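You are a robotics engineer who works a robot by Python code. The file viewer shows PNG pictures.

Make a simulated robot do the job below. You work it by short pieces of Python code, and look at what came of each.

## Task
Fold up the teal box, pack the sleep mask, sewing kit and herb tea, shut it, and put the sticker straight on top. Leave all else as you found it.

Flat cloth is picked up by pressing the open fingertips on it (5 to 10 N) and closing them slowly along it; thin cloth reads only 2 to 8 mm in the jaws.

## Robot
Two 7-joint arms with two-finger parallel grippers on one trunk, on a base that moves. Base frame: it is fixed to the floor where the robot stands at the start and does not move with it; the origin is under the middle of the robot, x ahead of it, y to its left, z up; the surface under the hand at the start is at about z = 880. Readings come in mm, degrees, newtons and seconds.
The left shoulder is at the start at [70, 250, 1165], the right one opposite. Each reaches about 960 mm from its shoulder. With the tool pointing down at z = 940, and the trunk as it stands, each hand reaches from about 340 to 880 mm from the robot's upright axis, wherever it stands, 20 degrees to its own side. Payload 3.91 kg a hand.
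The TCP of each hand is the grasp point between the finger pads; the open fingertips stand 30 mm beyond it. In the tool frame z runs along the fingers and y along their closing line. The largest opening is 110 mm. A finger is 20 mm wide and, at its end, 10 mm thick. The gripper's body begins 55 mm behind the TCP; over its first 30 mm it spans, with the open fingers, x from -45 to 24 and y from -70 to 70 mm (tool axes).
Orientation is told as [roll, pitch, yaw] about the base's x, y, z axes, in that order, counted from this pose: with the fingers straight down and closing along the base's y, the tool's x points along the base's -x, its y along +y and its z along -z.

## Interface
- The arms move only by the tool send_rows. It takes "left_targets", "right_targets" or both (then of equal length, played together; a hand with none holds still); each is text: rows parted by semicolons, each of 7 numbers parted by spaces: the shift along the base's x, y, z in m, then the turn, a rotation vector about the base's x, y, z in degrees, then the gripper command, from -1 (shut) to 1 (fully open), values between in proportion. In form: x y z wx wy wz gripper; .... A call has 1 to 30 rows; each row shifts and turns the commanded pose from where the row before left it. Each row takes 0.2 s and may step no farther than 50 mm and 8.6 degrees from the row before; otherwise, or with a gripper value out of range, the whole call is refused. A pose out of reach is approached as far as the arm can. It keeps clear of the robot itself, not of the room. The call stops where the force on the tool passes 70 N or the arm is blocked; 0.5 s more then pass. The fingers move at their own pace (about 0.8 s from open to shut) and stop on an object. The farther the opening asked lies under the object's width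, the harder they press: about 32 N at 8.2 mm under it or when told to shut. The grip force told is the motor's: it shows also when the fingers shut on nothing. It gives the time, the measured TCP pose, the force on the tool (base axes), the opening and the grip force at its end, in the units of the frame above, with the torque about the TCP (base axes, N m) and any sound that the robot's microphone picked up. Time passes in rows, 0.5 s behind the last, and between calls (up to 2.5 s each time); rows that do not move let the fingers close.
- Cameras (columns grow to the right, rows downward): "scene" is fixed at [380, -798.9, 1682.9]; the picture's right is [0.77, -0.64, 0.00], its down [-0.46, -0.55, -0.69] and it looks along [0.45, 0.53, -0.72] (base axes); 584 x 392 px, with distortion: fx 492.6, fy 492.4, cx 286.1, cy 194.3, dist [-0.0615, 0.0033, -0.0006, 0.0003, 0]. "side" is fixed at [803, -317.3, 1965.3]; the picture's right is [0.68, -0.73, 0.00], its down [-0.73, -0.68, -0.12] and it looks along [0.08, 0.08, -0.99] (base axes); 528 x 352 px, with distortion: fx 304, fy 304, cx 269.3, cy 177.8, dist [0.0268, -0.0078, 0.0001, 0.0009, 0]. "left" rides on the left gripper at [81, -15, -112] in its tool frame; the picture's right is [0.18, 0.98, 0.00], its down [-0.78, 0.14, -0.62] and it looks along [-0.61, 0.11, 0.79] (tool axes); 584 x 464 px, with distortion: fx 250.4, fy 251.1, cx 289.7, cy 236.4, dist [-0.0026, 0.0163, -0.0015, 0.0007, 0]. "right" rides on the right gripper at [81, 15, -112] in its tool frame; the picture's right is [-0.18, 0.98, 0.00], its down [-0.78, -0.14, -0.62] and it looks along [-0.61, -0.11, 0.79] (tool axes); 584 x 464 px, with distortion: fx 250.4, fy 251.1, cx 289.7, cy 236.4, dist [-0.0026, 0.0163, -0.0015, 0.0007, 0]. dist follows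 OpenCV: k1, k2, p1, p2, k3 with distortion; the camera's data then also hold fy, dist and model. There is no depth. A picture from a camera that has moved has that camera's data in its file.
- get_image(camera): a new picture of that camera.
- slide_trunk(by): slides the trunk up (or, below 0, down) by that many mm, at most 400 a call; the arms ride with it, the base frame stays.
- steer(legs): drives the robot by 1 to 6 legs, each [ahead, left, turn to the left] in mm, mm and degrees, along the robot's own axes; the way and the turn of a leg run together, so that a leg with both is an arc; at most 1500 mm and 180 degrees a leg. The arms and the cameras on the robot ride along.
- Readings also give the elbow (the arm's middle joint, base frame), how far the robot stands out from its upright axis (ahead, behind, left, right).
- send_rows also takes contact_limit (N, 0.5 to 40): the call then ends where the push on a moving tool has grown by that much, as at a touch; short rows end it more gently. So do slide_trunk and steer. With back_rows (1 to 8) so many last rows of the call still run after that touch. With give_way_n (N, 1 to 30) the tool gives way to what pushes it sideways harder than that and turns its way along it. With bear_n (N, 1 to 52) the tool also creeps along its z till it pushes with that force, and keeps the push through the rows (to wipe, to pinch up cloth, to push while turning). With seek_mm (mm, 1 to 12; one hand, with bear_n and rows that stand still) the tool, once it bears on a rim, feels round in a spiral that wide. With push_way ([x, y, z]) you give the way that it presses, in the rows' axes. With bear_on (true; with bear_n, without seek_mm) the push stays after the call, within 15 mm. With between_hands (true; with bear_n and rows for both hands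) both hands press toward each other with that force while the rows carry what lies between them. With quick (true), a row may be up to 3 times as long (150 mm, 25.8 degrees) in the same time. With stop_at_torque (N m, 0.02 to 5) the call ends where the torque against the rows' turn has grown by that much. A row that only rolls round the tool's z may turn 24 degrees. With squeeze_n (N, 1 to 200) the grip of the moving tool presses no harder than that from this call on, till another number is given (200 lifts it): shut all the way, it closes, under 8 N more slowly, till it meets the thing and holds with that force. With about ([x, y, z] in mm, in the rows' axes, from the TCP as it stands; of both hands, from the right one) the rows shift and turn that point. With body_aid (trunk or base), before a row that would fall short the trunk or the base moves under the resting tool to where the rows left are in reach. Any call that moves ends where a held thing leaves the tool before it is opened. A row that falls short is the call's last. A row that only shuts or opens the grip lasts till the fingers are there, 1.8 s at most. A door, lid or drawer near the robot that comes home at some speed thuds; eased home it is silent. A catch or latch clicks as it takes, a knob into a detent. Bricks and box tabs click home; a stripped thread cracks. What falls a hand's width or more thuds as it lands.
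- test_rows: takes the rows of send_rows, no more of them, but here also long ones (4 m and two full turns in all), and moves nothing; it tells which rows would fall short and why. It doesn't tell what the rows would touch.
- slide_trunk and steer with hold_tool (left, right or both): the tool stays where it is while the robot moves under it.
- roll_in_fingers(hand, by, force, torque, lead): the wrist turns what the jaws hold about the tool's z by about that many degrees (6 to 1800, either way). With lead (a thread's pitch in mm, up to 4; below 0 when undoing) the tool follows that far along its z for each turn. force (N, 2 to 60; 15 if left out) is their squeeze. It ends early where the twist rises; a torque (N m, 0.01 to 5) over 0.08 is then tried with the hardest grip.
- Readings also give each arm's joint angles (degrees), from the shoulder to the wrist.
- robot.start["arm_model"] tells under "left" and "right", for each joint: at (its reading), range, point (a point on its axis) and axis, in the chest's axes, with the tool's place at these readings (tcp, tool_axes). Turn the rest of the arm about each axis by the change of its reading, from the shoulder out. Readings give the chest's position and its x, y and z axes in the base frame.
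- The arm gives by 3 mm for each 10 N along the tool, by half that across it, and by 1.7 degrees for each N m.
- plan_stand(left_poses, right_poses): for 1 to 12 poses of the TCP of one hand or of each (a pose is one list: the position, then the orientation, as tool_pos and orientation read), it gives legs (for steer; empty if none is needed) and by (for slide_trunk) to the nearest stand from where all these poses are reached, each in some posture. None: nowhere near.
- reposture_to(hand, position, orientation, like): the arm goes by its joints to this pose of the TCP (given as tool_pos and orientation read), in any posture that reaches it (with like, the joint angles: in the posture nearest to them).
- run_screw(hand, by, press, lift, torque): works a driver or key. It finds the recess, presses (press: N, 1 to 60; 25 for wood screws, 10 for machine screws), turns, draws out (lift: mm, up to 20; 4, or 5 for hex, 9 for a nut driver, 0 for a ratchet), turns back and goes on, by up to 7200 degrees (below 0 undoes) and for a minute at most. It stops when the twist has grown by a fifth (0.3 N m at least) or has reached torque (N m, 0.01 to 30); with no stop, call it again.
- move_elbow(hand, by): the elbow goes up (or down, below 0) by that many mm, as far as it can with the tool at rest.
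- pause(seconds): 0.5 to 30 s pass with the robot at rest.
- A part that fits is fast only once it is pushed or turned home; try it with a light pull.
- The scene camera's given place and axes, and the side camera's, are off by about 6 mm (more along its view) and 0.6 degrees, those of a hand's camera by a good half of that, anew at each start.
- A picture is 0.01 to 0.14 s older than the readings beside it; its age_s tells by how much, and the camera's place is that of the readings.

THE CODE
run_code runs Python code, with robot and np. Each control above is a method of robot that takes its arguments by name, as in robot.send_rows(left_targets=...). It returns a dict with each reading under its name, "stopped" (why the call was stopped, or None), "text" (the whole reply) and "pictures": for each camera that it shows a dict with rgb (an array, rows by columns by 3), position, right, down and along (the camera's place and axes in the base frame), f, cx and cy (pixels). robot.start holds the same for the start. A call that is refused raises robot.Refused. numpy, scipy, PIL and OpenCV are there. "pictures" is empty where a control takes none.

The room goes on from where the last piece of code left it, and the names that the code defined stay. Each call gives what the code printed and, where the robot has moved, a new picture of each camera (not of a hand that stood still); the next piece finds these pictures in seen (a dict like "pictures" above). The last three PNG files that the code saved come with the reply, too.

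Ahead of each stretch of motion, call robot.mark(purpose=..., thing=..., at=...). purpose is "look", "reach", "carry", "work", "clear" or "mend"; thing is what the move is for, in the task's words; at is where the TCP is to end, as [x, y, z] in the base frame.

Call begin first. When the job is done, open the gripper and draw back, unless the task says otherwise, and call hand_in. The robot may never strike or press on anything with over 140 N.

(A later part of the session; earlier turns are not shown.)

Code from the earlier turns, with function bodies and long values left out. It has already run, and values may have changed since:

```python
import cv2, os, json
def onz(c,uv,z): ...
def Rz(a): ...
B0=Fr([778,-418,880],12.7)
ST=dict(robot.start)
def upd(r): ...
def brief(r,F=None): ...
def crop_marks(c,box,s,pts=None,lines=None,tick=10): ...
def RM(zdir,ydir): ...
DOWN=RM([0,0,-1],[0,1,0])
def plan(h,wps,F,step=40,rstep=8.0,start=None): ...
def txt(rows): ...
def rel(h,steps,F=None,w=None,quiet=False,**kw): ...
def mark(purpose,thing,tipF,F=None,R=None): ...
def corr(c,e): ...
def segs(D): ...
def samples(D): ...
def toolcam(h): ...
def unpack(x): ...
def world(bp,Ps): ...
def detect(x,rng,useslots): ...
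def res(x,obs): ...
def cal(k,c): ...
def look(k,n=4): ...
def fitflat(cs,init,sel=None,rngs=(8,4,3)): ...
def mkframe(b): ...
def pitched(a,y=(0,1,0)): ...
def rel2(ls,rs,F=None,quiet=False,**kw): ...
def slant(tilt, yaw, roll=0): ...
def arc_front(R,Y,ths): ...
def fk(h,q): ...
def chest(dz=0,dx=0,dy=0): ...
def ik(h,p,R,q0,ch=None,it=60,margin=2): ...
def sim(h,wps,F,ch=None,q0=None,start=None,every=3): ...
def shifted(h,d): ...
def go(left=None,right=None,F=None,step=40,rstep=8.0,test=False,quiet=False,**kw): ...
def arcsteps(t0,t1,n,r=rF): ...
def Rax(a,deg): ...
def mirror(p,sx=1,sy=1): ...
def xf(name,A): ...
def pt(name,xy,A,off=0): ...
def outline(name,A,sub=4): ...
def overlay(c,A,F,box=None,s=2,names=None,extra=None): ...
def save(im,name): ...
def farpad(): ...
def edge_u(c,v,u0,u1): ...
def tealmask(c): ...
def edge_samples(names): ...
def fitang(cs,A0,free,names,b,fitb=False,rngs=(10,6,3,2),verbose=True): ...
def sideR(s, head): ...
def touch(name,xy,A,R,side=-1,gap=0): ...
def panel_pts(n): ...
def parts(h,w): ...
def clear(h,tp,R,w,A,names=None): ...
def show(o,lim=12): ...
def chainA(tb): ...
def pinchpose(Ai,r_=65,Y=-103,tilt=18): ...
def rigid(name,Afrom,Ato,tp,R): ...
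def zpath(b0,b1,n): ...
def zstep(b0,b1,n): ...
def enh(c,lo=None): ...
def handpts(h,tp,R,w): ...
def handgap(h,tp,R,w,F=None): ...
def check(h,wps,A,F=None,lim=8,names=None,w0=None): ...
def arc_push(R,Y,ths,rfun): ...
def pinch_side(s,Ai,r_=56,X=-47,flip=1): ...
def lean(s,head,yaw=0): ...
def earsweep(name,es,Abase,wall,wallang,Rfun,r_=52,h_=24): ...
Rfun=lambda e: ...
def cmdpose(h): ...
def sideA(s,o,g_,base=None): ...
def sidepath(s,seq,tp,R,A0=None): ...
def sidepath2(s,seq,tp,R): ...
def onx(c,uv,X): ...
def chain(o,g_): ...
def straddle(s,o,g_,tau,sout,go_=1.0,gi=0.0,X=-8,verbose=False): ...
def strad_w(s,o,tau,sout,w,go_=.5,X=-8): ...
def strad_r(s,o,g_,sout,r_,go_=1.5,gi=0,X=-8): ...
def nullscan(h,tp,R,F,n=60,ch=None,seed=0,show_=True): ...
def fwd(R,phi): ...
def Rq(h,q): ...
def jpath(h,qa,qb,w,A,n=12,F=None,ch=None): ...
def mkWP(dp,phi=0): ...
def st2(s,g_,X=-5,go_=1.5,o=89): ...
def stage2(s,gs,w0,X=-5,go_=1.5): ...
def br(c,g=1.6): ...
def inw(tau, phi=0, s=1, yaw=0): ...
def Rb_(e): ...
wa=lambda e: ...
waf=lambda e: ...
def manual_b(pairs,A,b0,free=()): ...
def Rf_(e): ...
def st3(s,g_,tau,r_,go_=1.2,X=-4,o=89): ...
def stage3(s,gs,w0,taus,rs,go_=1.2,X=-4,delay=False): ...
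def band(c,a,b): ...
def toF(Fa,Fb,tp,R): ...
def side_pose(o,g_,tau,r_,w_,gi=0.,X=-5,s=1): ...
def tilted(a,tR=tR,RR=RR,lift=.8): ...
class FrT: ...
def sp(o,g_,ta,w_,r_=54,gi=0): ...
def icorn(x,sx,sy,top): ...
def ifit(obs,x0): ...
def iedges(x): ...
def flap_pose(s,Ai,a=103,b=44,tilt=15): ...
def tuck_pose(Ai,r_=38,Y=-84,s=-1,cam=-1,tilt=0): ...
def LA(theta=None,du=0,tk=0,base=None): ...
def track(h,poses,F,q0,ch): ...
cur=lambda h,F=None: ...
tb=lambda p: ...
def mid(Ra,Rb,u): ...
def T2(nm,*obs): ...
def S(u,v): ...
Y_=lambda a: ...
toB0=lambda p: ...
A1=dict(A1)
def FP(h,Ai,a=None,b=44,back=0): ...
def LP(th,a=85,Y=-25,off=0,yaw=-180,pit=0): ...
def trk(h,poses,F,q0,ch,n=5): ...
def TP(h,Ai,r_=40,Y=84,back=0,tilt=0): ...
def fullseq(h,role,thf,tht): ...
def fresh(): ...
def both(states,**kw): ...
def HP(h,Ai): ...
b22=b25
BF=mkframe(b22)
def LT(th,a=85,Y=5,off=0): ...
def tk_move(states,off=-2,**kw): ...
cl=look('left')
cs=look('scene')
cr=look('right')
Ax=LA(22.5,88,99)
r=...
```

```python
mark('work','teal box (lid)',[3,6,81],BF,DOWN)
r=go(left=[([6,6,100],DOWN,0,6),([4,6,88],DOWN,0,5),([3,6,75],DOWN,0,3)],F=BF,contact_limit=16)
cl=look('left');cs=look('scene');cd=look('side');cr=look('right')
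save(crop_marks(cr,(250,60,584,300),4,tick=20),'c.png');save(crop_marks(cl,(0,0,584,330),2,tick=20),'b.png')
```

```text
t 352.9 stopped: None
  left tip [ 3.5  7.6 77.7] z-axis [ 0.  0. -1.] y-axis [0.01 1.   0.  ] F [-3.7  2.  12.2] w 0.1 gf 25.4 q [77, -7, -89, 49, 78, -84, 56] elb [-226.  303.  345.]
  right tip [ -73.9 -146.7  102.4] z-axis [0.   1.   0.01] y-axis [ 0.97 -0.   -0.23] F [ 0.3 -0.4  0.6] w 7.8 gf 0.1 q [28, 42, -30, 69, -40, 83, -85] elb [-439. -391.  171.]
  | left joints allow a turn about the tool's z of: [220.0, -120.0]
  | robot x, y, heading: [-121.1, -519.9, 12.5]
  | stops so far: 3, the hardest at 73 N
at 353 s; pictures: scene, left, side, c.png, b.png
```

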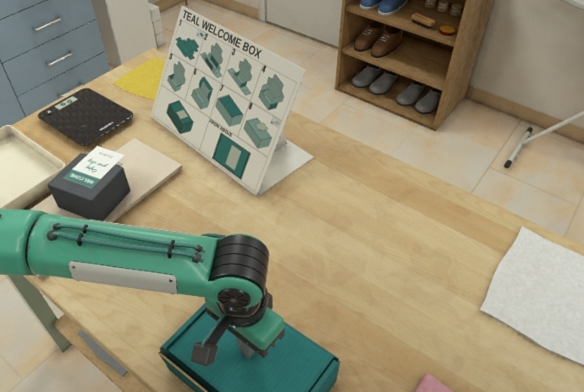

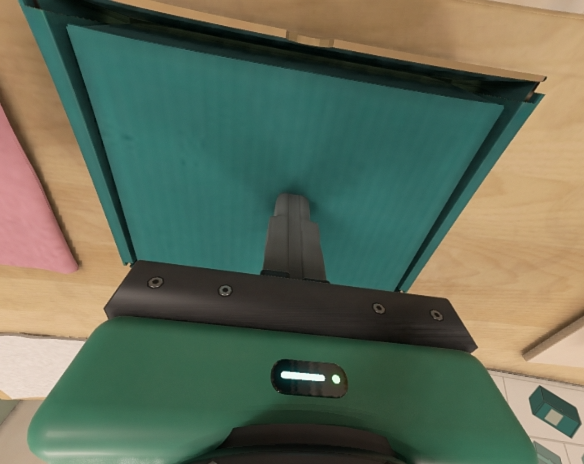

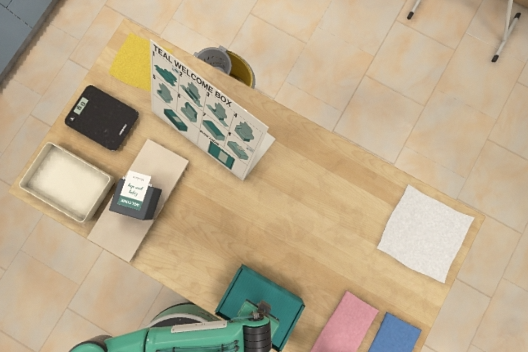

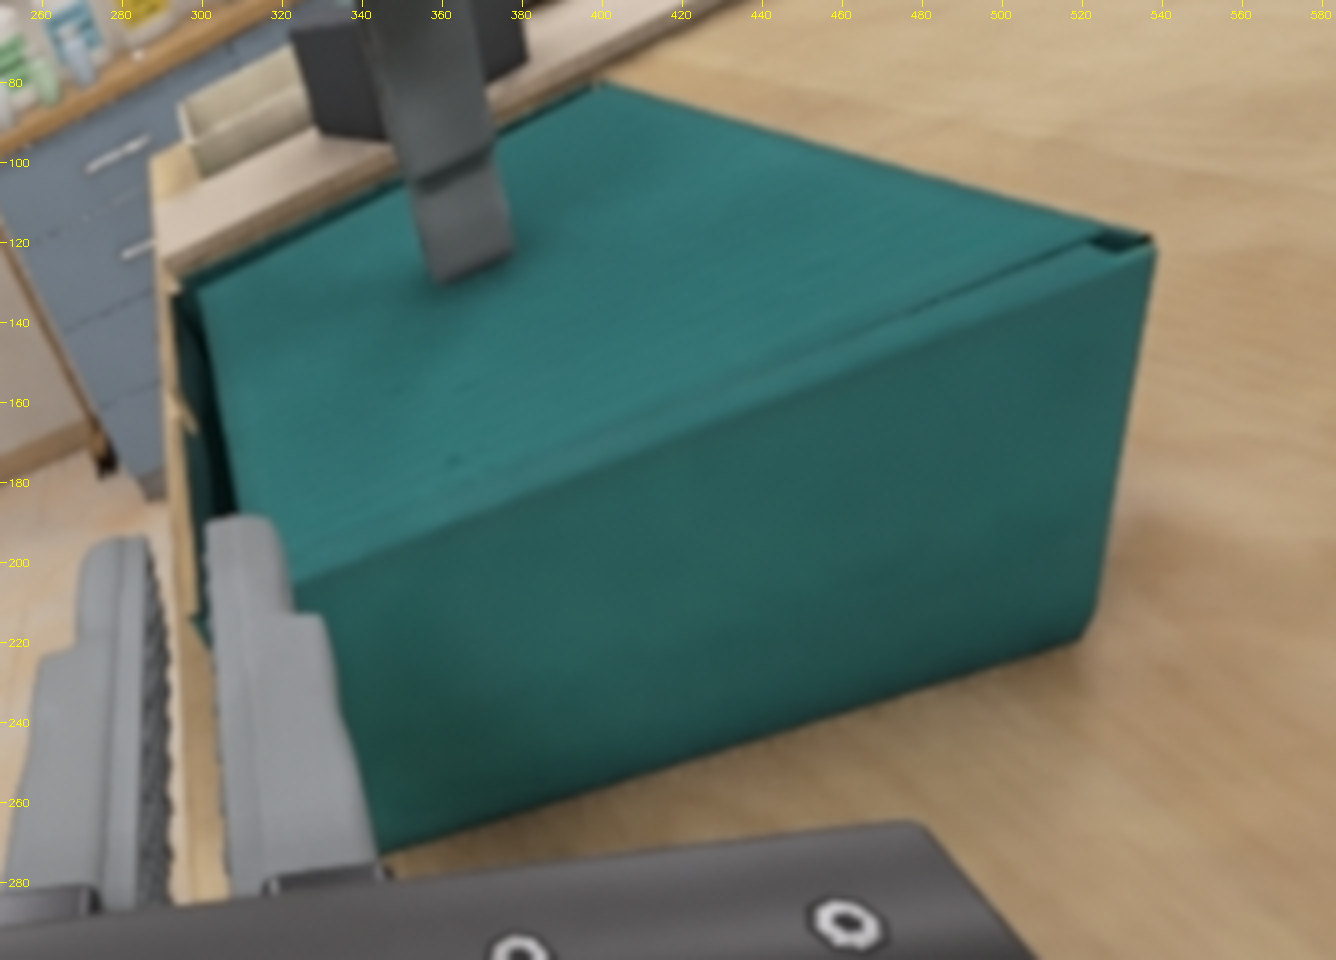

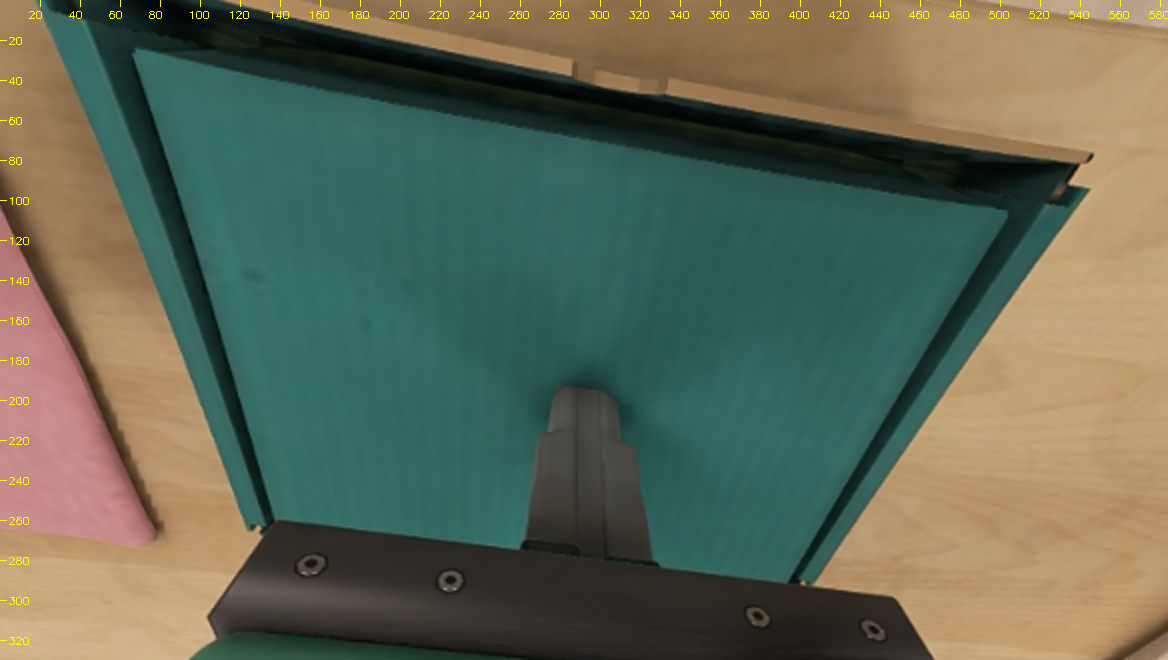

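```python
mark('clear','teal box (lid)',[-5,20,150],BF,DOWN)
r=rel('left',[(0,0,4),(0,0,8),(-2,3,22),(-6,10,40)],F=BF)
cl=look('left');cs=look('scene');cd=look('side');cr=look('right')
save(crop_marks(cr,(250,60,584,300),4,tick=20),'c.png');save(crop_marks(cl,(0,0,584,330),2,tick=20),'b.png');save(crop_marks(cs,(140,270,360,392),5,tick=20),'a.png')
```

```text
t 354.2 stopped: None
  left tip [ -3.9  21.6 149.4] z-axis [ 0.  0. -1.] y-axis [0.01 1.   0.  ] F [0.4 0.7 0.3] w 0.1 gf 25.0 q [83, -3, -87, 58, 82, -89, 60] elb [-211.  333.  384.]
  right tip [ -73.4 -147.   102.2] z-axis [0.01 1.   0.01] y-axis [ 0.97 -0.01 -0.23] F [0.3 0.4 0. ] w 7.8 gf 0.1 q [28, 42, -30, 69, -40, 83, -85] elb [-442. -390.  171.]
  | left joints allow a turn about the tool's z of: [230.0, -110.0]
  | robot x, y, heading: [-121.0, -520.0, 12.5]
  | stops so far: 3, the hardest at 73 N
at 354 s; pictures: scene, left, side, c.png, b.png, a.png
```

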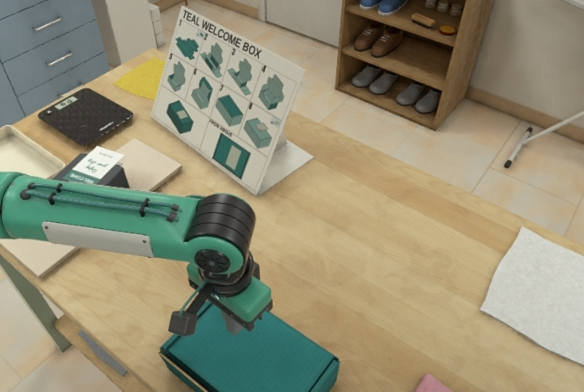

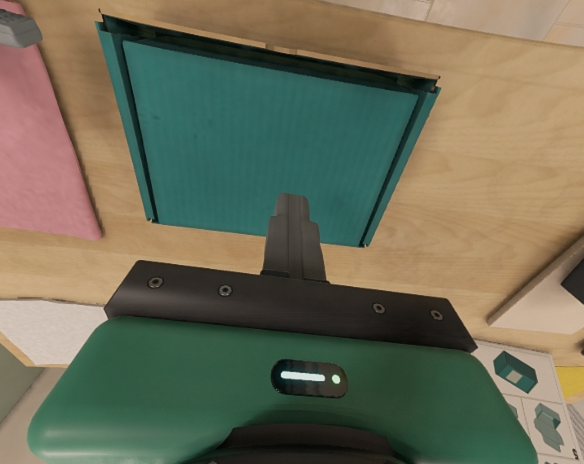

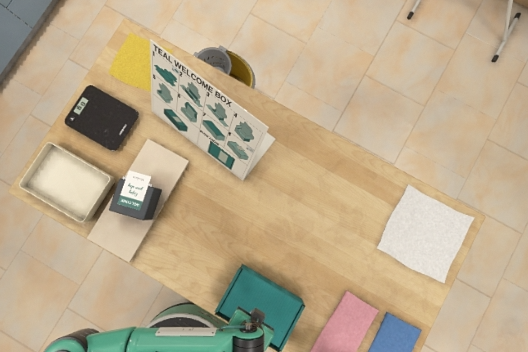

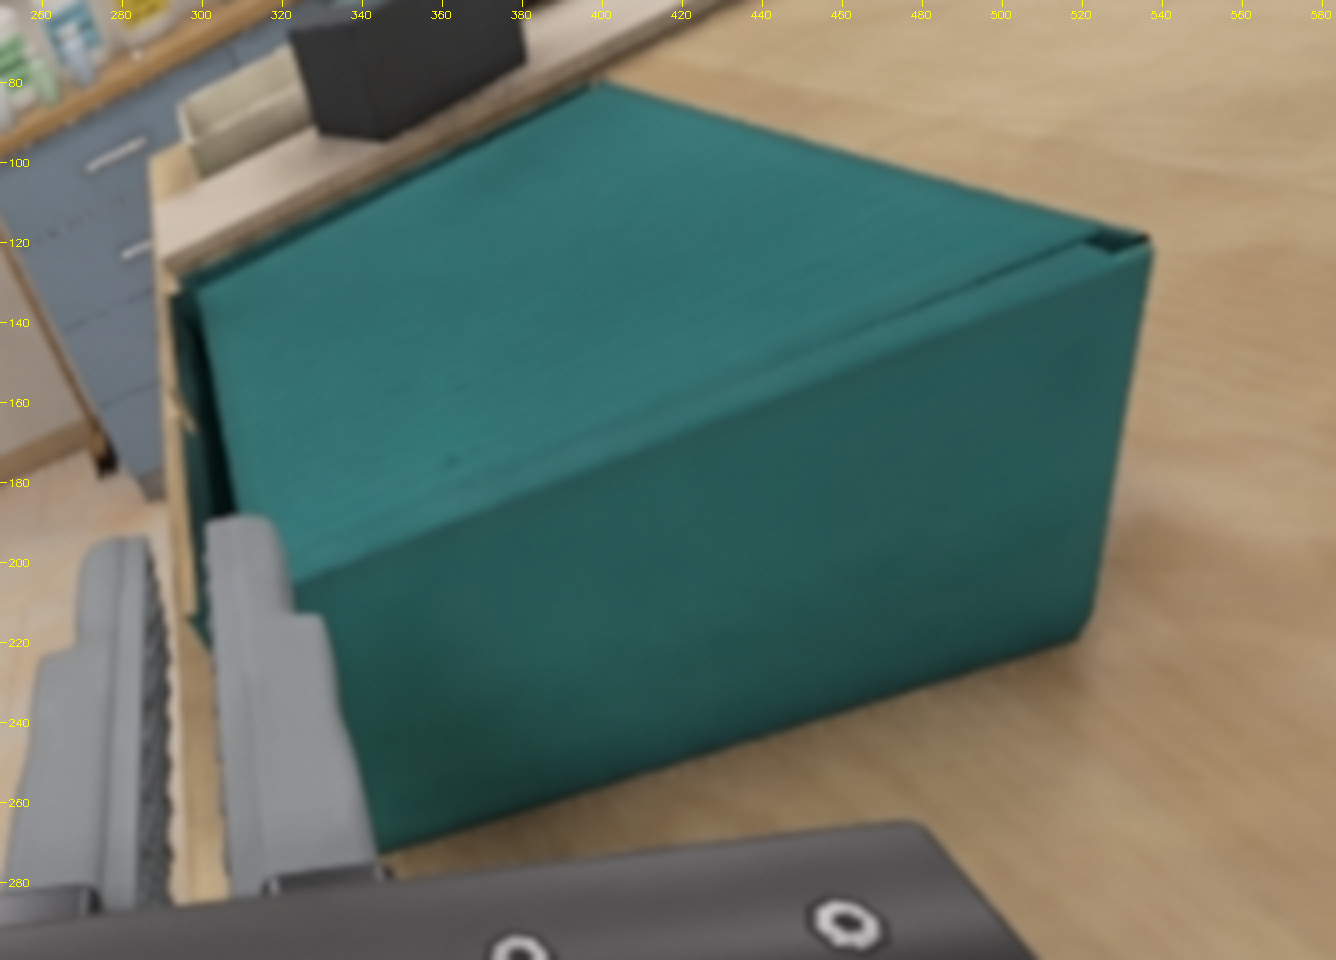

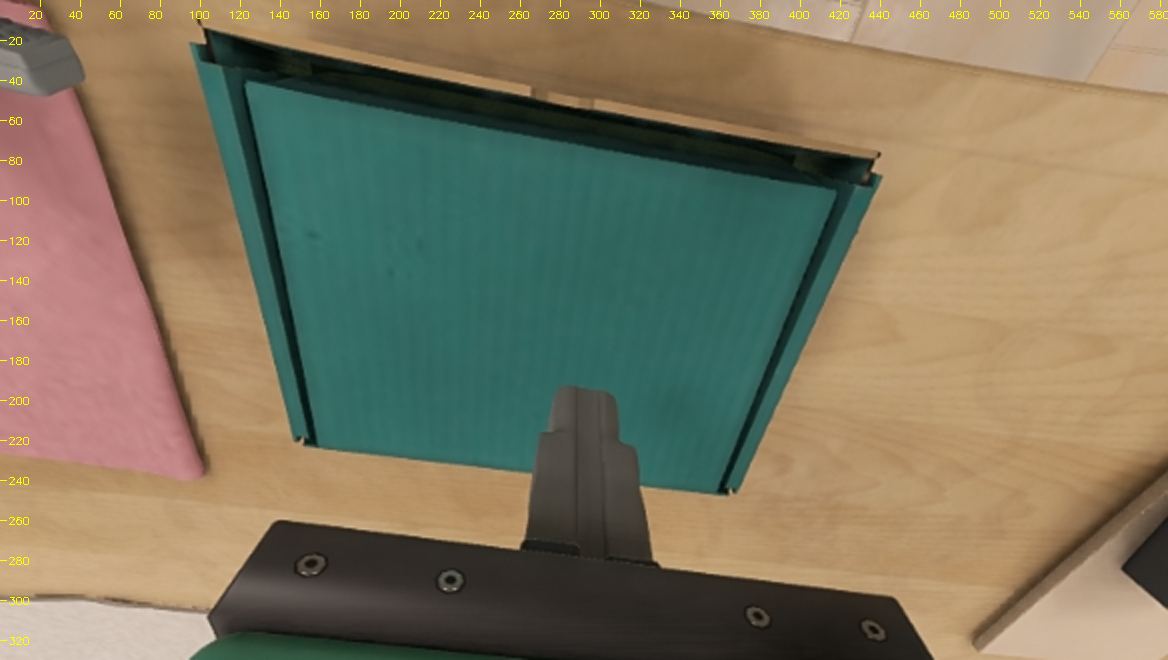

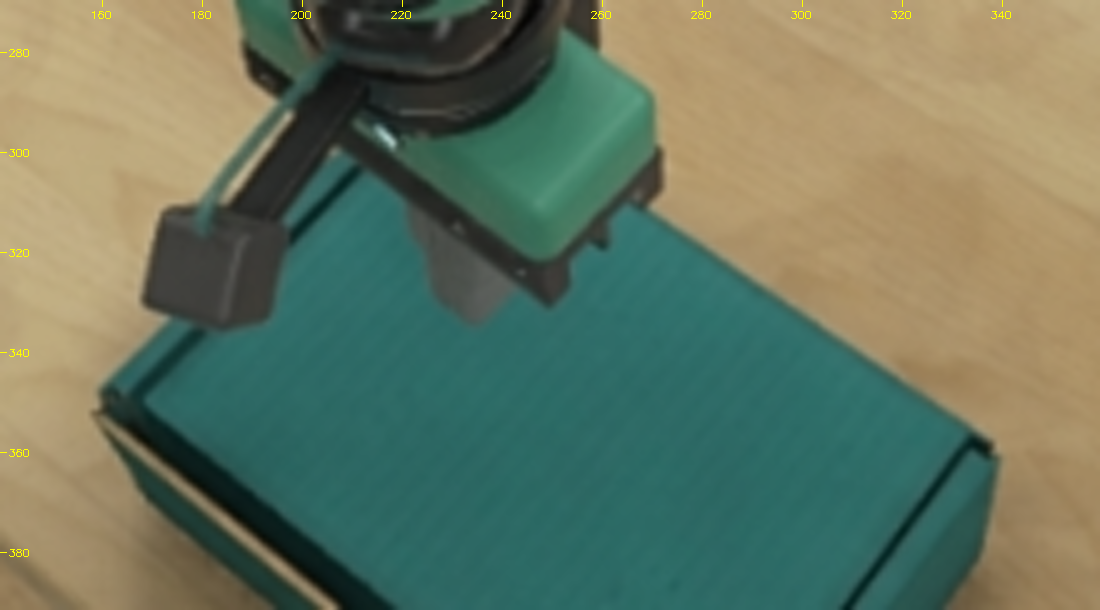

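```python
cs=look('scene',6);cd=look('side',6)
save(crop_marks(cs,(140,0,330,205),5,tick=10),'a.png');save(crop_marks(cd,(140,30,290,190),6,tick=10),'b.png')
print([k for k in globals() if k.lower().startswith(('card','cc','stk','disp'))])
for nm,u in dict(FR=(123,41),FL=(418,95),BL=(363,246.5),BR=(153,222)).items(): print(nm,BF.l(onz(cl,u,880+(75.5 if nm[0]=='F' else 81.2))).round(1))
```

```text
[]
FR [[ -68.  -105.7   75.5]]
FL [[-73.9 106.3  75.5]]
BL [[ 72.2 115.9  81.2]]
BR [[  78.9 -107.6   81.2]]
at 354 s; pictures: a.png, b.png
```

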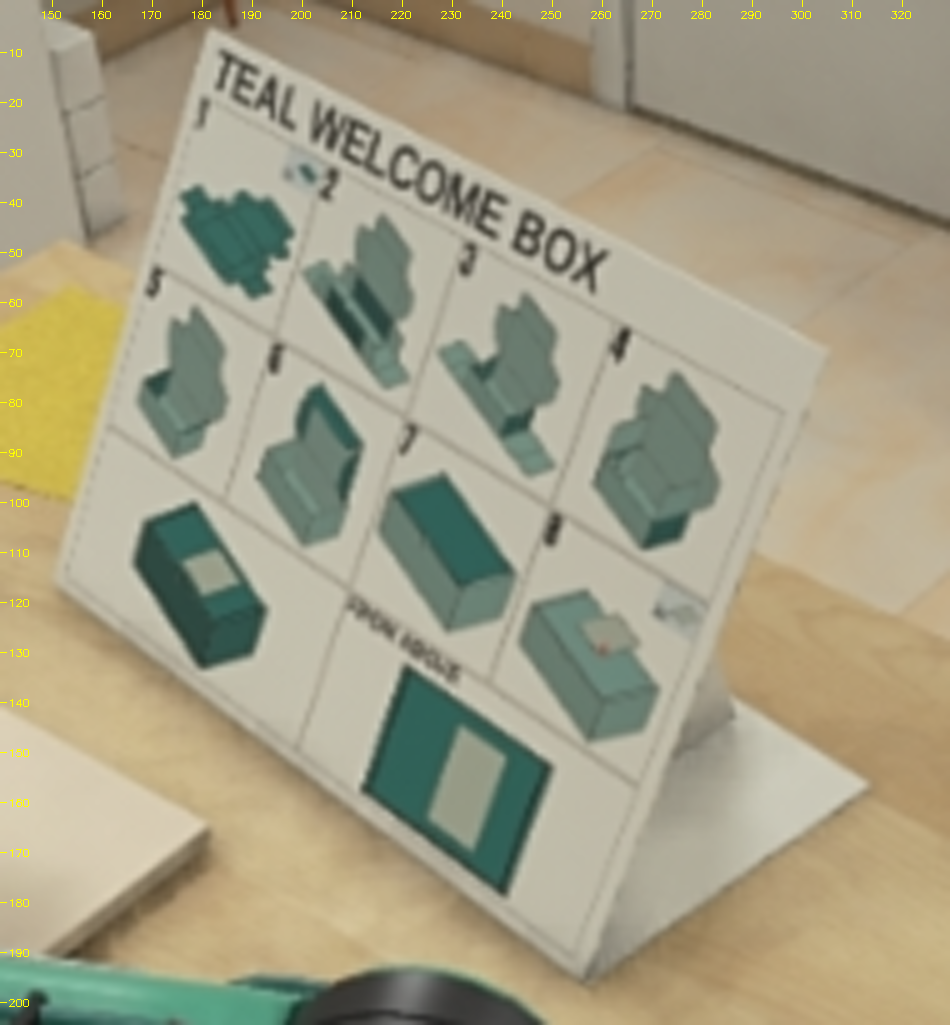

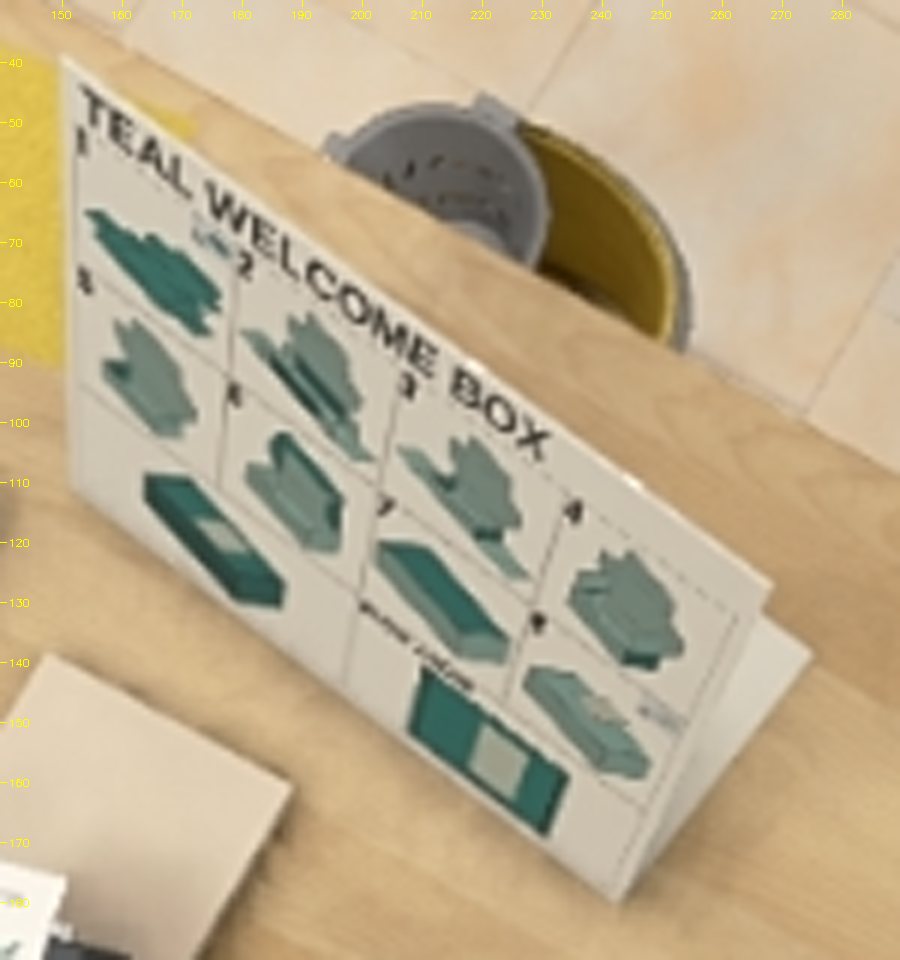

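```python
CARD=np.array([T2('BR',(cs,(257,196)),(cd,(243,180))),T2('BL',(cs,(150.3,116)),(cd,(152,111.5))),T2('TL',(cs,(181.7,5)),(cd,(150,39))),T2('TR',(cs,(305.5,69.5)),(cd,(268.5,127)))])
s5=lambda u,v:(140+(u+.5)/5-.5,(v+.5)/5-.5)
Hh=cv2.getPerspectiveTransform(np.float32([s5(404,664),s5(553,768),s5(507,897),s5(361,789)]),np.float32([[77.5,118],[77.5,-118],[-77.5,-118],[-77.5,118]]))
q=cv2.perspectiveTransform(np.float32([[s5(463,723),s5(506,755),s5(472,852),s5(428,819)]]),Hh)[0];print(q.round(1),q.mean(0))
```

```text
BR [100.8 228.7   1.5] [0.6 0.6]
BL [152.1 641.4   5.9] [0.3 0.3]
TL [303.3 625.8 263.3] [0.2 0.2]
TR [248.7 209.3 263.4] [0.5 0.5]
[[ 60.1  14.4]
 [ 58.4 -54.3]
 [-59.  -54.6]
 [-58.3  16.2]] [  0.29227638 -19.557978  ]
at 354 s; pictures: none, as the robot has not moved
```

```python
AC=LA(-2.0,88,86);AC['front']=86.5
A5,b27=fitang([cs,cd,cl,cr],AC,['back','front'],['back','front','owL','owR'],[b22[0]-2,b22[1]+2,b22[2]+1.5],fitb=True,rngs=(5,3,2))
BF=mkframe(b27);b22=b27;A1.update(back=A5['back'],front=A5['front']);AC=LA(-2.0,88,86)
save(overlay(cl,AC,BF,(60,0,480,280),3,names=['lid','front','stL','stR','owL','owR']),'a.png')
def chest_at(x,y,hd,dz=0):
    p=B0.w([x,y,0]);a=B0.a+hd;C=Rz(a)
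    p0=np.r_[ST['robot x, y, heading'][:2],0];C0_=Rz(ST['robot x, y, heading'][2])
    off=C0_.T@(np.array(ST['chest position'])-p0)
    return np.r_[p[:2],0]+C@off+[0,0,dz],C
SY=13.7;u_=Rz(SY)@[1,0,0];v_=Rz(SY)@[0,1,0];SFR=np.array([-42.0,485.5,88.5])
def HR(yaw,cam,roll=0,pit=0):
    z=Rz(yaw)@[0,1,0];x=Rz(yaw)@[cam,0,0];R=np.stack([x,np.cross(z,x),z],1)
    return Rax(z,roll)@R
G=SFR-7*u_+18*v_
PL=B0.l(BF.w([3.5+56.5-7,-19.5-38.5+18,98]))
def sseq(cam):
    return [(np.array([-150,0,200.]),HR(0,cam)),(G-70*v_+[0,0,20],HR(SY,cam)),(G,HR(SY,cam)),(G+[10,0,45],HR(SY,cam)),(PL+[0,0,40],HR(b22[2],cam)),(PL,HR(b22[2],cam,-10)),(PL+[0,-90,0],HR(b22[2],cam,-10))]
pr=cur('right',B0)
for cam in(1,-1):
    e,m,Q=trk('right',[pr,(pr[0]+[0,-10,110],HR(0,cam))],B0,ST['right_joint angles'],chest(),10);print('roll',cam,round(e),round(m),Q[-1].round());q0=Q[-1]
    for dz in(0,-120):
      for (x,y,hd) in[(-650,97,20),(-650,200,0),(-650,200,15),(-650,300,0),(-650,300,-12),(-650,380,0)]:
        ch=chest_at(x,y,hd,dz);e,m,Q=trk('right',sseq(cam),B0,q0,ch,6)
        el,ml,QL=trk('left',[(np.array([-250,250,200.]),DOWN),(B0.l(BF.w([-42,-15,80])),DOWN),(B0.l(BF.w([50,-15,80])),DOWN)],B0,ST['left_joint angles'],ch,6)
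        print(' ',dz,x,y,hd,'R',round(e),round(m),Q[2].round().astype(int),Q[5].round().astype(int),'L',round(el),round(ml))
```

```text
{'back': 87.8, 'front': 87.4} [-2.287e+02 -3.090e+01  1.000e-01] n 197 med 0.21
roll 1 0 31 [ 39.  54. -43.  78. -26.  78.  -4.]
  0 -650 97 20 R 0 22 [ 49   3 -61  46 -35  47 -16] [-26  75 -18 106   0  55 -56] L 26 2
  0 -650 200 0 R 0 10 [ 51 -13 -62  32 -43  63 -17] [ 15  60 -39  90 -24  72 -30] L 0 7
  0 -650 200 15 R 0 32 [ 45  10 -59  58 -40  50 -11] [-22  78 -21  96  -1  69 -54] L 144 2
  0 -650 300 0 R 0 15 [ 47   2 -61  51 -43  62 -11] [ 15  63 -37  78 -21  86 -33] L 141 2
  0 -650 300 -12 R 0 5 [ 52 -18 -64  26 -44  73 -18] [ 33  48 -46  70 -31  90 -25] L 0 5
  0 -650 380 0 R 7 2 [ 45  11 -59  59 -43  65  -9] [ 18  63 -37  65 -21  98 -35] L 296 2
  -120 -650 97 20 R 0 17 [ 55   9 -62  64 -42  38   3] [-14 103 -36 119  30  58 -73] L 27 2
  -120 -650 200 0 R 0 17 [ 56  -6 -63  54 -45  52   1] [ 17  69 -34 102 -19  67 -21] L 0 7
  -120 -650 200 15 R 0 26 [ 51  15 -59  74 -46  43   7] [-11 103 -39 109  23  71 -65] L 136 2
  -120 -650 300 0 R 0 20 [ 53   7 -62  68 -45  54   4] [ 15  74 -32  91 -14  81 -25] L 127 2
  -120 -650 300 -12 R 0 13 [ 57 -10 -65  51 -44  63   0] [ 37  55 -42  83 -27  85 -13] L 0 5
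  -120 -650 380 0 R 0 6 [ 51  16 -59  74 -43  58   5] [ 16  74 -31  79 -13  93 -26] L 275 2
roll -1 0 4 [  27.   37.   -9.   78.  -52.   91. -168.]
  0 -650 97 20 R 51 2 [  38  -13  -13   46  -90   66 -170] [  -5    1   46  106  -80  113 -170] L 26 2
  0 -650 200 0 R 75 2 [  43  -21  -20   33  -88   74 -170] [   8   11   25   89  -78  113 -170] L 0 7
  0 -650 200 15 R 50 2 [  31   -9  -14   58  -90   73 -170] [  -4   13   43   96  -72  113 -170] L 144 2
  0 -650 300 0 R 85 2 [  34  -13  -18   51  -90   82 -170] [   9   23   25   78  -70  113 -170] L 141 2
  0 -650 300 -12 R 94 2 [  45  -21  -26   28  -85   81 -170] [  22   18   10   69  -74  113 -170] L 0 5
  0 -650 380 0 R 142 2 [  31   -8  -13   59  -90   89 -170] [  13   32   23   64  -65  113 -170] L 296 2
  -120 -650 97 20 R 0 2 [  44    0  -37   64  -73   51 -166] [ -21   31   31  119  -55   79 -170] L 27 2
  -120 -650 200 0 R 3 2 [  46  -14  -39   54  -75   64 -170] [   5   35    8  102  -54   90 -170] L 0 7
  -120 -650 200 15 R 0 2 [  41    6  -38   74  -71   55 -163] [ -16   32   36  109  -51   93 -170] L 136 2
  -120 -650 300 0 R 17 2 [  42   -1  -39   68  -70   67 -167] [   8   35   19   91  -53  105 -170] L 127 2
  -120 -650 300 -12 R 23 2 [  45  -20  -33   51  -81   77 -170] [  24   27    3   83  -59  107 -170] L 0 5
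  -120 -650 380 0 R 63 2 [  40    6  -36   74  -68   71 -165] [  12   38   23   79  -53  113 -170] L 275 2
at 354 s; pictures: a.png
```

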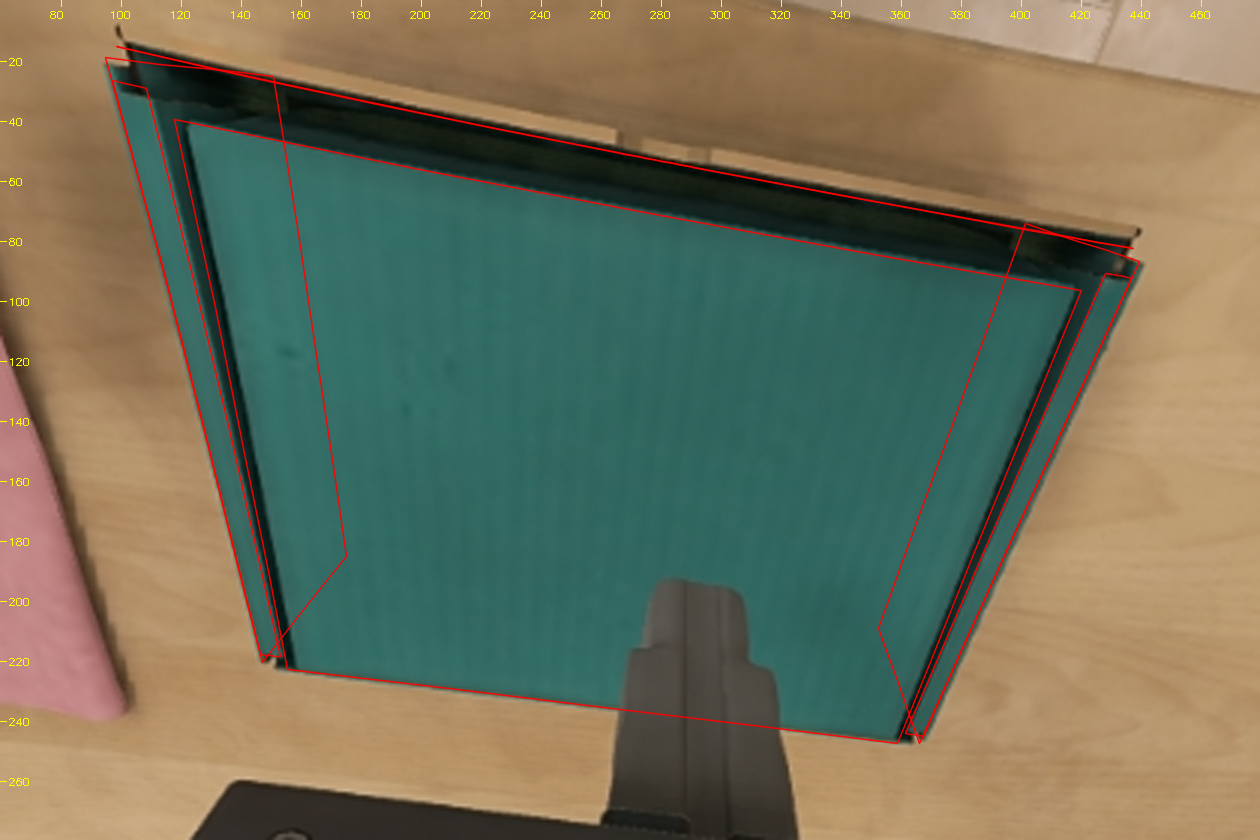

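```python
bx=B0.l(np.r_[ST['robot x, y, heading'][:2],880]);hd0=ST['robot x, y, heading'][2]-B0.a;print(bx,hd0)
wr=[([-303,-185,140],mid(pr[1],HR(0,1),.2),20),([-300,-165,205],HR(0,1),20)]
wl=[([-300,80,205],DOWN,0),([-470,270,235],DOWN,0)]
print(go(left=wl,right=wr,test=True))
qr=sim('right',wr,B0);ql=sim('left',wl,B0)
PLp=B0.l(BF.w([3.5+56.5-7,-19.5-38.5+18,92]))
def HRp(yaw,pit): 
    R=HR(yaw,1);return Rax(R[:,0],-pit)@R
print(HRp(0,10)[:,2])
for dz in(0,-60):
    ch=chest_at(-648,190,3,dz)
    track('right',[(np.array([-50,-60,205.]),HR(3,1)),(np.array([-25,250,150.]),HR(10,1)),(G-60*v_,HR(SY,1)),(G,HR(SY,1)),(G+[10,0,45],HR(SY,1)),(PLp+[0,0,50],HRp(0,10)),(PLp,HRp(0,10)),(PLp+[0,-90,20],HRp(0,10))],B0,qr,ch)
    track('left',[(np.array([-230,380,235.]),DOWN),(B0.l(BF.w([0,15,80])),DOWN),(B0.l(BF.w([45,-35,80])),DOWN)],B0,ql,ch)
```

```text
[-899.42986785   98.13721423    0.        ] -0.1999999999999993
11 rows: every row is in reach
True
0 [ 29  44 -31  70 -38  83 -76] err 0 tip [-303. -181.  121.] elb [-675. -422.  178.] wrist(chest) [ 589. -493. -306.]
3 [ 32  47 -35  74 -34  80 -51] err 0 tip [-302. -180.  156.] elb [-672. -441.  201.] wrist(chest) [ 592. -492. -270.]
6 [ 35  50 -39  76 -31  78 -28] err 0 tip [-301. -172.  181.] elb [-667. -452.  221.] wrist(chest) [ 595. -485. -246.]
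9 [ 39  52 -44  79 -27  75  -4] err 0 tip [-300. -165.  205.] elb [-661. -462.  240.] wrist(chest) [ 598. -477. -222.]
0 [ 83   2 -86  66  82 -90  63] err 0 tip [-248.   12.  163.] elb [-428.  336.  384.] wrist(chest) [646. -80. -44.]
3 [ 85  14 -84  86  85 -94  72] err 0 tip [-300.   80.  205.] elb [-434.  424.  398.] wrist(chest) [594. -12.  -2.]
6 [ 85  28 -82 107  87 -96  79] err 0 tip [-373.  161.  218.] elb [-465.  518.  399.] wrist(chest) [520.  69.  10.]
9 [ 85  43 -80 125  90 -97  82] err 0 tip [-446.  243.  231.] elb [-518.  603.  405.] wrist(chest) [446. 150.  22.]
10 [ 85  48 -80 130  91 -97  82] err 0 tip [-470.  270.  235.] elb [-543.  630.  407.] wrist(chest) [422. 177.  27.]
[ 0.          0.98480775 -0.17364818]
  [-50. -60. 205.] [-0.05  1.    0.  ] [ 36  56 -43  81 -25  76  -6] err 0 elb [-395. -370.  249.]
  [-25. 250. 150.] [-0.17  0.98  0.  ] [ 46  24 -56  72 -39  61  -3] err 0 elb [-281. -190.  180.]
  [-39. 443.  88.] [-0.24  0.97  0.  ] [ 49  -2 -60  44 -43  61 -13] err 0 elb [-258.   -8.  176.]
  [-53. 501.  88.] [-0.24  0.97  0.  ] [ 50 -10 -61  37 -43  59 -15] err 0 elb [-262.   43.  186.]
  [-43. 501. 134.] [-0.24  0.97  0.  ] [ 52  -7 -61  43 -43  57  -9] err 0 elb [-249.   29.  198.]
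  [-176.  -71.  142.] [ 0.    0.98 -0.17] [ 17  73 -42 102 -23  61 -17] err 0 elb [-491. -431.  311.]
  [-176.  -71.   92.] [ 0.    0.98 -0.17] [ 15  68 -44  97 -25  62 -21] err 0 elb [-487. -419.  282.]
  [-176. -161.  112.] [ 0.    0.98 -0.17] [ 14  75 -41  89 -19  74 -25] err 0 elb [-500. -435.  320.]
  [-230.  380.  235.] [ 0.  0. -1.] [ 85  47 -80 129  91 -97  79] err 0 elb [-317.  737.  407.]
  [-229.  -16.   80.] [ 0.  0. -1.] [ 73 -13 -94  84  74 -88  95] err 0 elb [-216.  354.  317.]
  [-184.  -66.   80.] [ 0.  0. -1.] [ 73 -21 -93  67  75 -87  86] err 0 elb [-230.  301.  326.]
  [-50. -60. 205.] [-0.05  1.    0.  ] [ 39  59 -41  85 -24  74   0] err 0 elb [-395. -382.  211.]
  [-25. 250. 150.] [-0.17  0.98  0.  ] [ 49  26 -56  78 -40  58   4] err 0 elb [-271. -205.  141.]
  [-39. 443.  88.] [-0.24  0.97  0.  ] [ 51   2 -61  55 -43  56  -5] err 0 elb [-245.  -33.  128.]
  [-53. 501.  88.] [-0.24  0.97  0.  ] [ 52  -5 -62  49 -44  54  -6] err 0 elb [-248.   15.  134.]
  [-43. 501. 134.] [-0.24  0.97  0.  ] [ 55  -4 -62  53 -44  52  -1] err 0 elb [-234.    8.  152.]
  [-176.  -71.  142.] [ 0.    0.98 -0.17] [ 20  78 -41 107 -20  60 -13] err 0 elb [-495. -441.  287.]
  [-176.  -71.   92.] [ 0.    0.98 -0.17] [ 18  74 -43 103 -22  60 -17] err 0 elb [-491. -433.  259.]
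  [-176. -161.  112.] [ 0.    0.98 -0.17] [ 16  81 -41  95 -15  72 -22] err 0 elb [-507. -446.  302.]
  [-230.  380.  235.] [ 0.  0. -1.] [  90   46  -75  128  100 -102   80] err 0 elb [-312.  733.  377.]
  [-229.  -16.   80.] [ 0.  0. -1.] [ 80 -13 -92  87  81 -90  97] err 0 elb [-205.  354.  304.]
  [-184.  -66.   80.] [ 0.  0. -1.] [ 80 -21 -91  70  81 -89  88] err 0 elb [-219.  303.  310.]
at 354 s; pictures: scene, side
```

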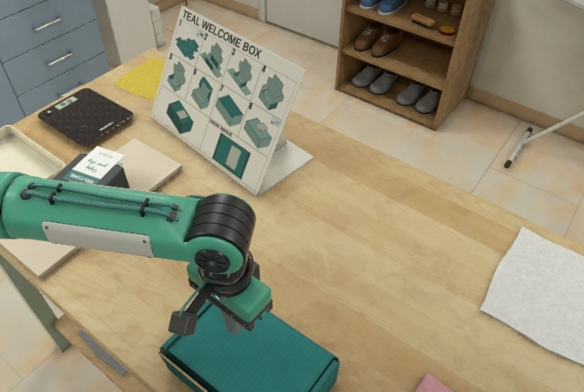

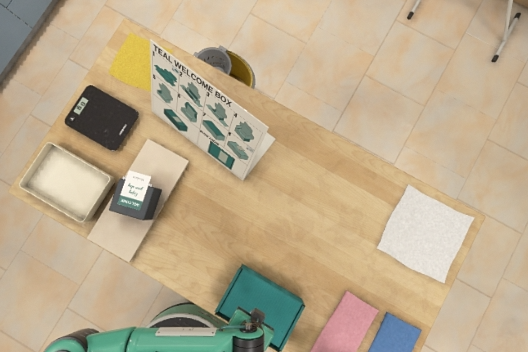

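```python
def armclr(h,q,ch):
    c,C=ch;pts=np.array([BF.l(C@p+c) for p in fk(h,q)[2]])
    S=np.concatenate([np.linspace(pts[1],pts[3],12),np.linspace(pts[3],pts[5],14)])
    d=np.linalg.norm(np.maximum(np.maximum(np.array([-80,-118,0])-S,S-np.array([80,118,82])),0),axis=1)
    return d.min()-55
RS=[(np.array([-25,250,150.]),HR(10,1)),(G-60*v_,HR(SY,1)),(G,HR(SY,1)),(G+[10,0,45],HR(SY,1)),(PLp+[0,0,50],HRp(0,10)),(PLp,HRp(0,10)),(PLp+[0,-90,20],HRp(0,10))]
for dz in(0,50,100):
  for (x,y,hd) in[(-640,150,12),(-640,190,3),(-640,220,0),(-640,260,-6)]:
    ch=chest_at(x,y,hd,dz);e,m,Q=trk('right',[(np.array([-50,y-250,205.+dz]),HR(hd,1))]+RS,B0,qr,ch,6)
    el,ml,QL=trk('left',[(np.array([-230,380,235.]),DOWN),(B0.l(BF.w([0,15,80])),DOWN),(B0.l(BF.w([40,-30,80])),DOWN)],B0,ql,ch,6)
    print(dz,x,y,hd,'R',round(e),round(m),Q[3].round().astype(int),'clr',[round(armclr('right',q,ch)) for q in Q[1:5]],'L',round(el),round(ml))
```

```text
0 -640 150 12 R 0 22 [ 47  -1 -59  48 -42  51 -13] clr [30, -2, 6, 30] L 34 2
0 -640 190 3 R 0 15 [ 49  -8 -61  41 -43  58 -14] clr [28, 0, 19, 39] L 0 3
0 -640 220 0 R 0 15 [ 49  -8 -62  41 -44  60 -14] clr [30, 1, 21, 40] L 1 2
0 -640 260 -6 R 0 11 [ 50 -12 -64  38 -44  65 -14] clr [31, 10, 33, 49] L 0 3
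50 -640 150 12 R 0 18 [ 46  -5 -58  36 -41  57 -21] clr [47, 19, 41, 57] L 36 2
50 -640 190 3 R 0 9 [ 49 -14 -60  25 -42  65 -24] clr [45, 28, 65, 73] L 0 3
50 -640 220 0 R 0 9 [ 48 -14 -61  26 -42  66 -23] clr [45, 31, 66, 74] L 6 2
50 -640 260 -6 R 0 4 [ 50 -19 -62  19 -43  72 -25] clr [48, 45, 87, 88] L 0 2
100 -640 150 12 R 1 4 [ 51 -17 -54   6 -38  70 -35] clr [62, 50, 106, 94] L 42 2
100 -640 190 3 R 31 2 [ 51 -21 -55   4 -42  72 -34] clr [60, 86, 102, 132] L 0 2
100 -640 220 0 R 32 2 [ 51 -21 -57   4 -42  74 -34] clr [60, 93, 104, 127] L 17 2
100 -640 260 -6 R 703 2 [ 50 -21 -60   4 -43  77 -33] clr [62, 89, 91, 119] L 12 2
at 354 s; pictures: none, as the robot has not moved
```

```python
mark('reach','sticker',G,B0,HR(SY,1))
wr=[([-303,-185,130],mid(pr[1],HR(0,1),.2),20),([-300,-160,165],HR(0,1),20)]
wl=[([-300,80,180],DOWN,0),([-465,265,195],DOWN,0)]
r=go(left=wl,right=wr,quiet=True);print(r['stopped'],r.get('heard'))
r=upd(robot.slide_trunk(by=45));print(r['stopped'],r.get('heard'))
d=Rz(-hd0-1.5)@(np.array([-642,185,0])-bx);print(d)
r=upd(robot.steer(legs=[[float(d[0]),float(d[1]),3.2]]));brief(r)
print(B0.l(np.r_[ST['robot x, y, heading'][:2],880]),ST['robot x, y, heading'][2]-B0.a)
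```

```text
None None
None None
[259.3342928   81.00003081   0.        ]
t 360.7 stopped: None
  left tip [-217.   377.6  240.1] z-axis [ 0.  0. -1.] y-axis [-0.06  1.    0.  ] F [0.1 0.7 0. ] w 0.1 gf 24.9 q [82, 48, -84, 129, 86, -93, 82] elb [-316.  734.  439.]
  right tip [-26.6 -34.5 212.3] z-axis [-0.06  1.    0.01] y-axis [-0.    0.01 -1.  ] F [0.4 0.8 1. ] w 19.7 gf 0.0 q [38, 50, -46, 76, -27, 76, -8] elb [-369. -352.  275.]
  | robot x, y, heading: [112.9, -377.7, 15.4]
  | stops so far: 3, the hardest at 73 N
[-639.96822314  185.53375264    0.        ] 2.700000000000001
at 361 s; pictures: scene, right, left, side
```

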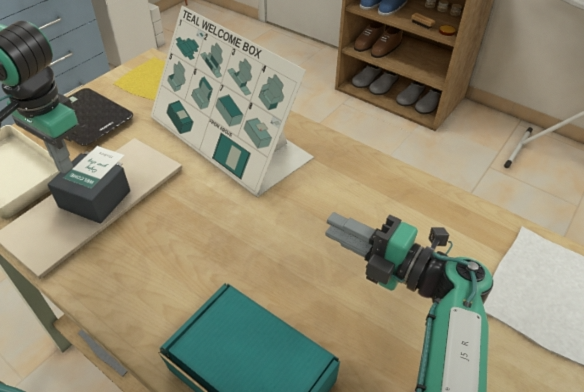

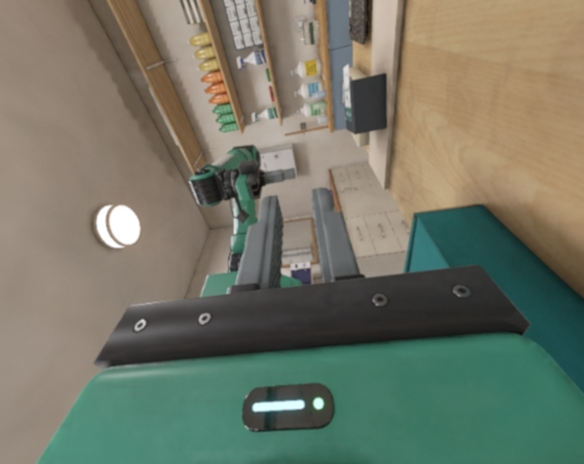

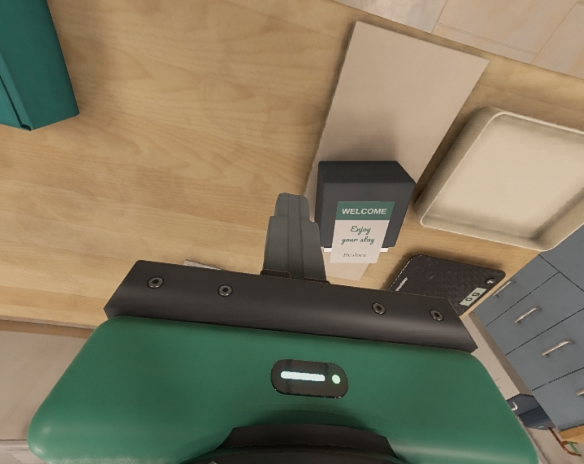

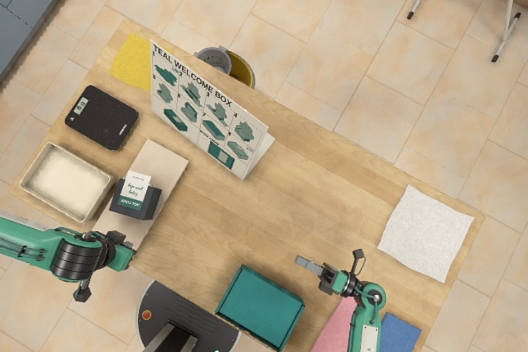

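```python
cl=look('left');cs=look('scene');cd=look('side')
save(np.hstack([crop_marks(cl,(310,190,410,275),7),crop_marks(cs,(55,130,140,215),7)]),'a.png')
wr=[([-25,200,185],HR(8,1),22),(G-90*v_+[0,0,35],HR(SY,1),22),(G-48*v_+[0,0,2],HR(SY,1),22,20)]
ok=go(right=wr,test=True)
S_=plan('right',wr,B0);q=np.array(ST['right_joint angles'],float);out=[]
for p,R,g in S_:
    q,e=ik('right',p,R,q);out.append(round(armclr('right',q,chest())))
print(out,q.round())
print(handgap('right',G,HR(SY,1),22,F=B0))
```

```text
15 rows: every row is in reach
[121, 103, 87, 77, 71, 67, 59, 53, 47, 43, 40, 39, 33, 30, 32] [ 48.  -7. -61.  34. -41.  64. -20.]
156
at 361 s; pictures: scene, side, a.png
```

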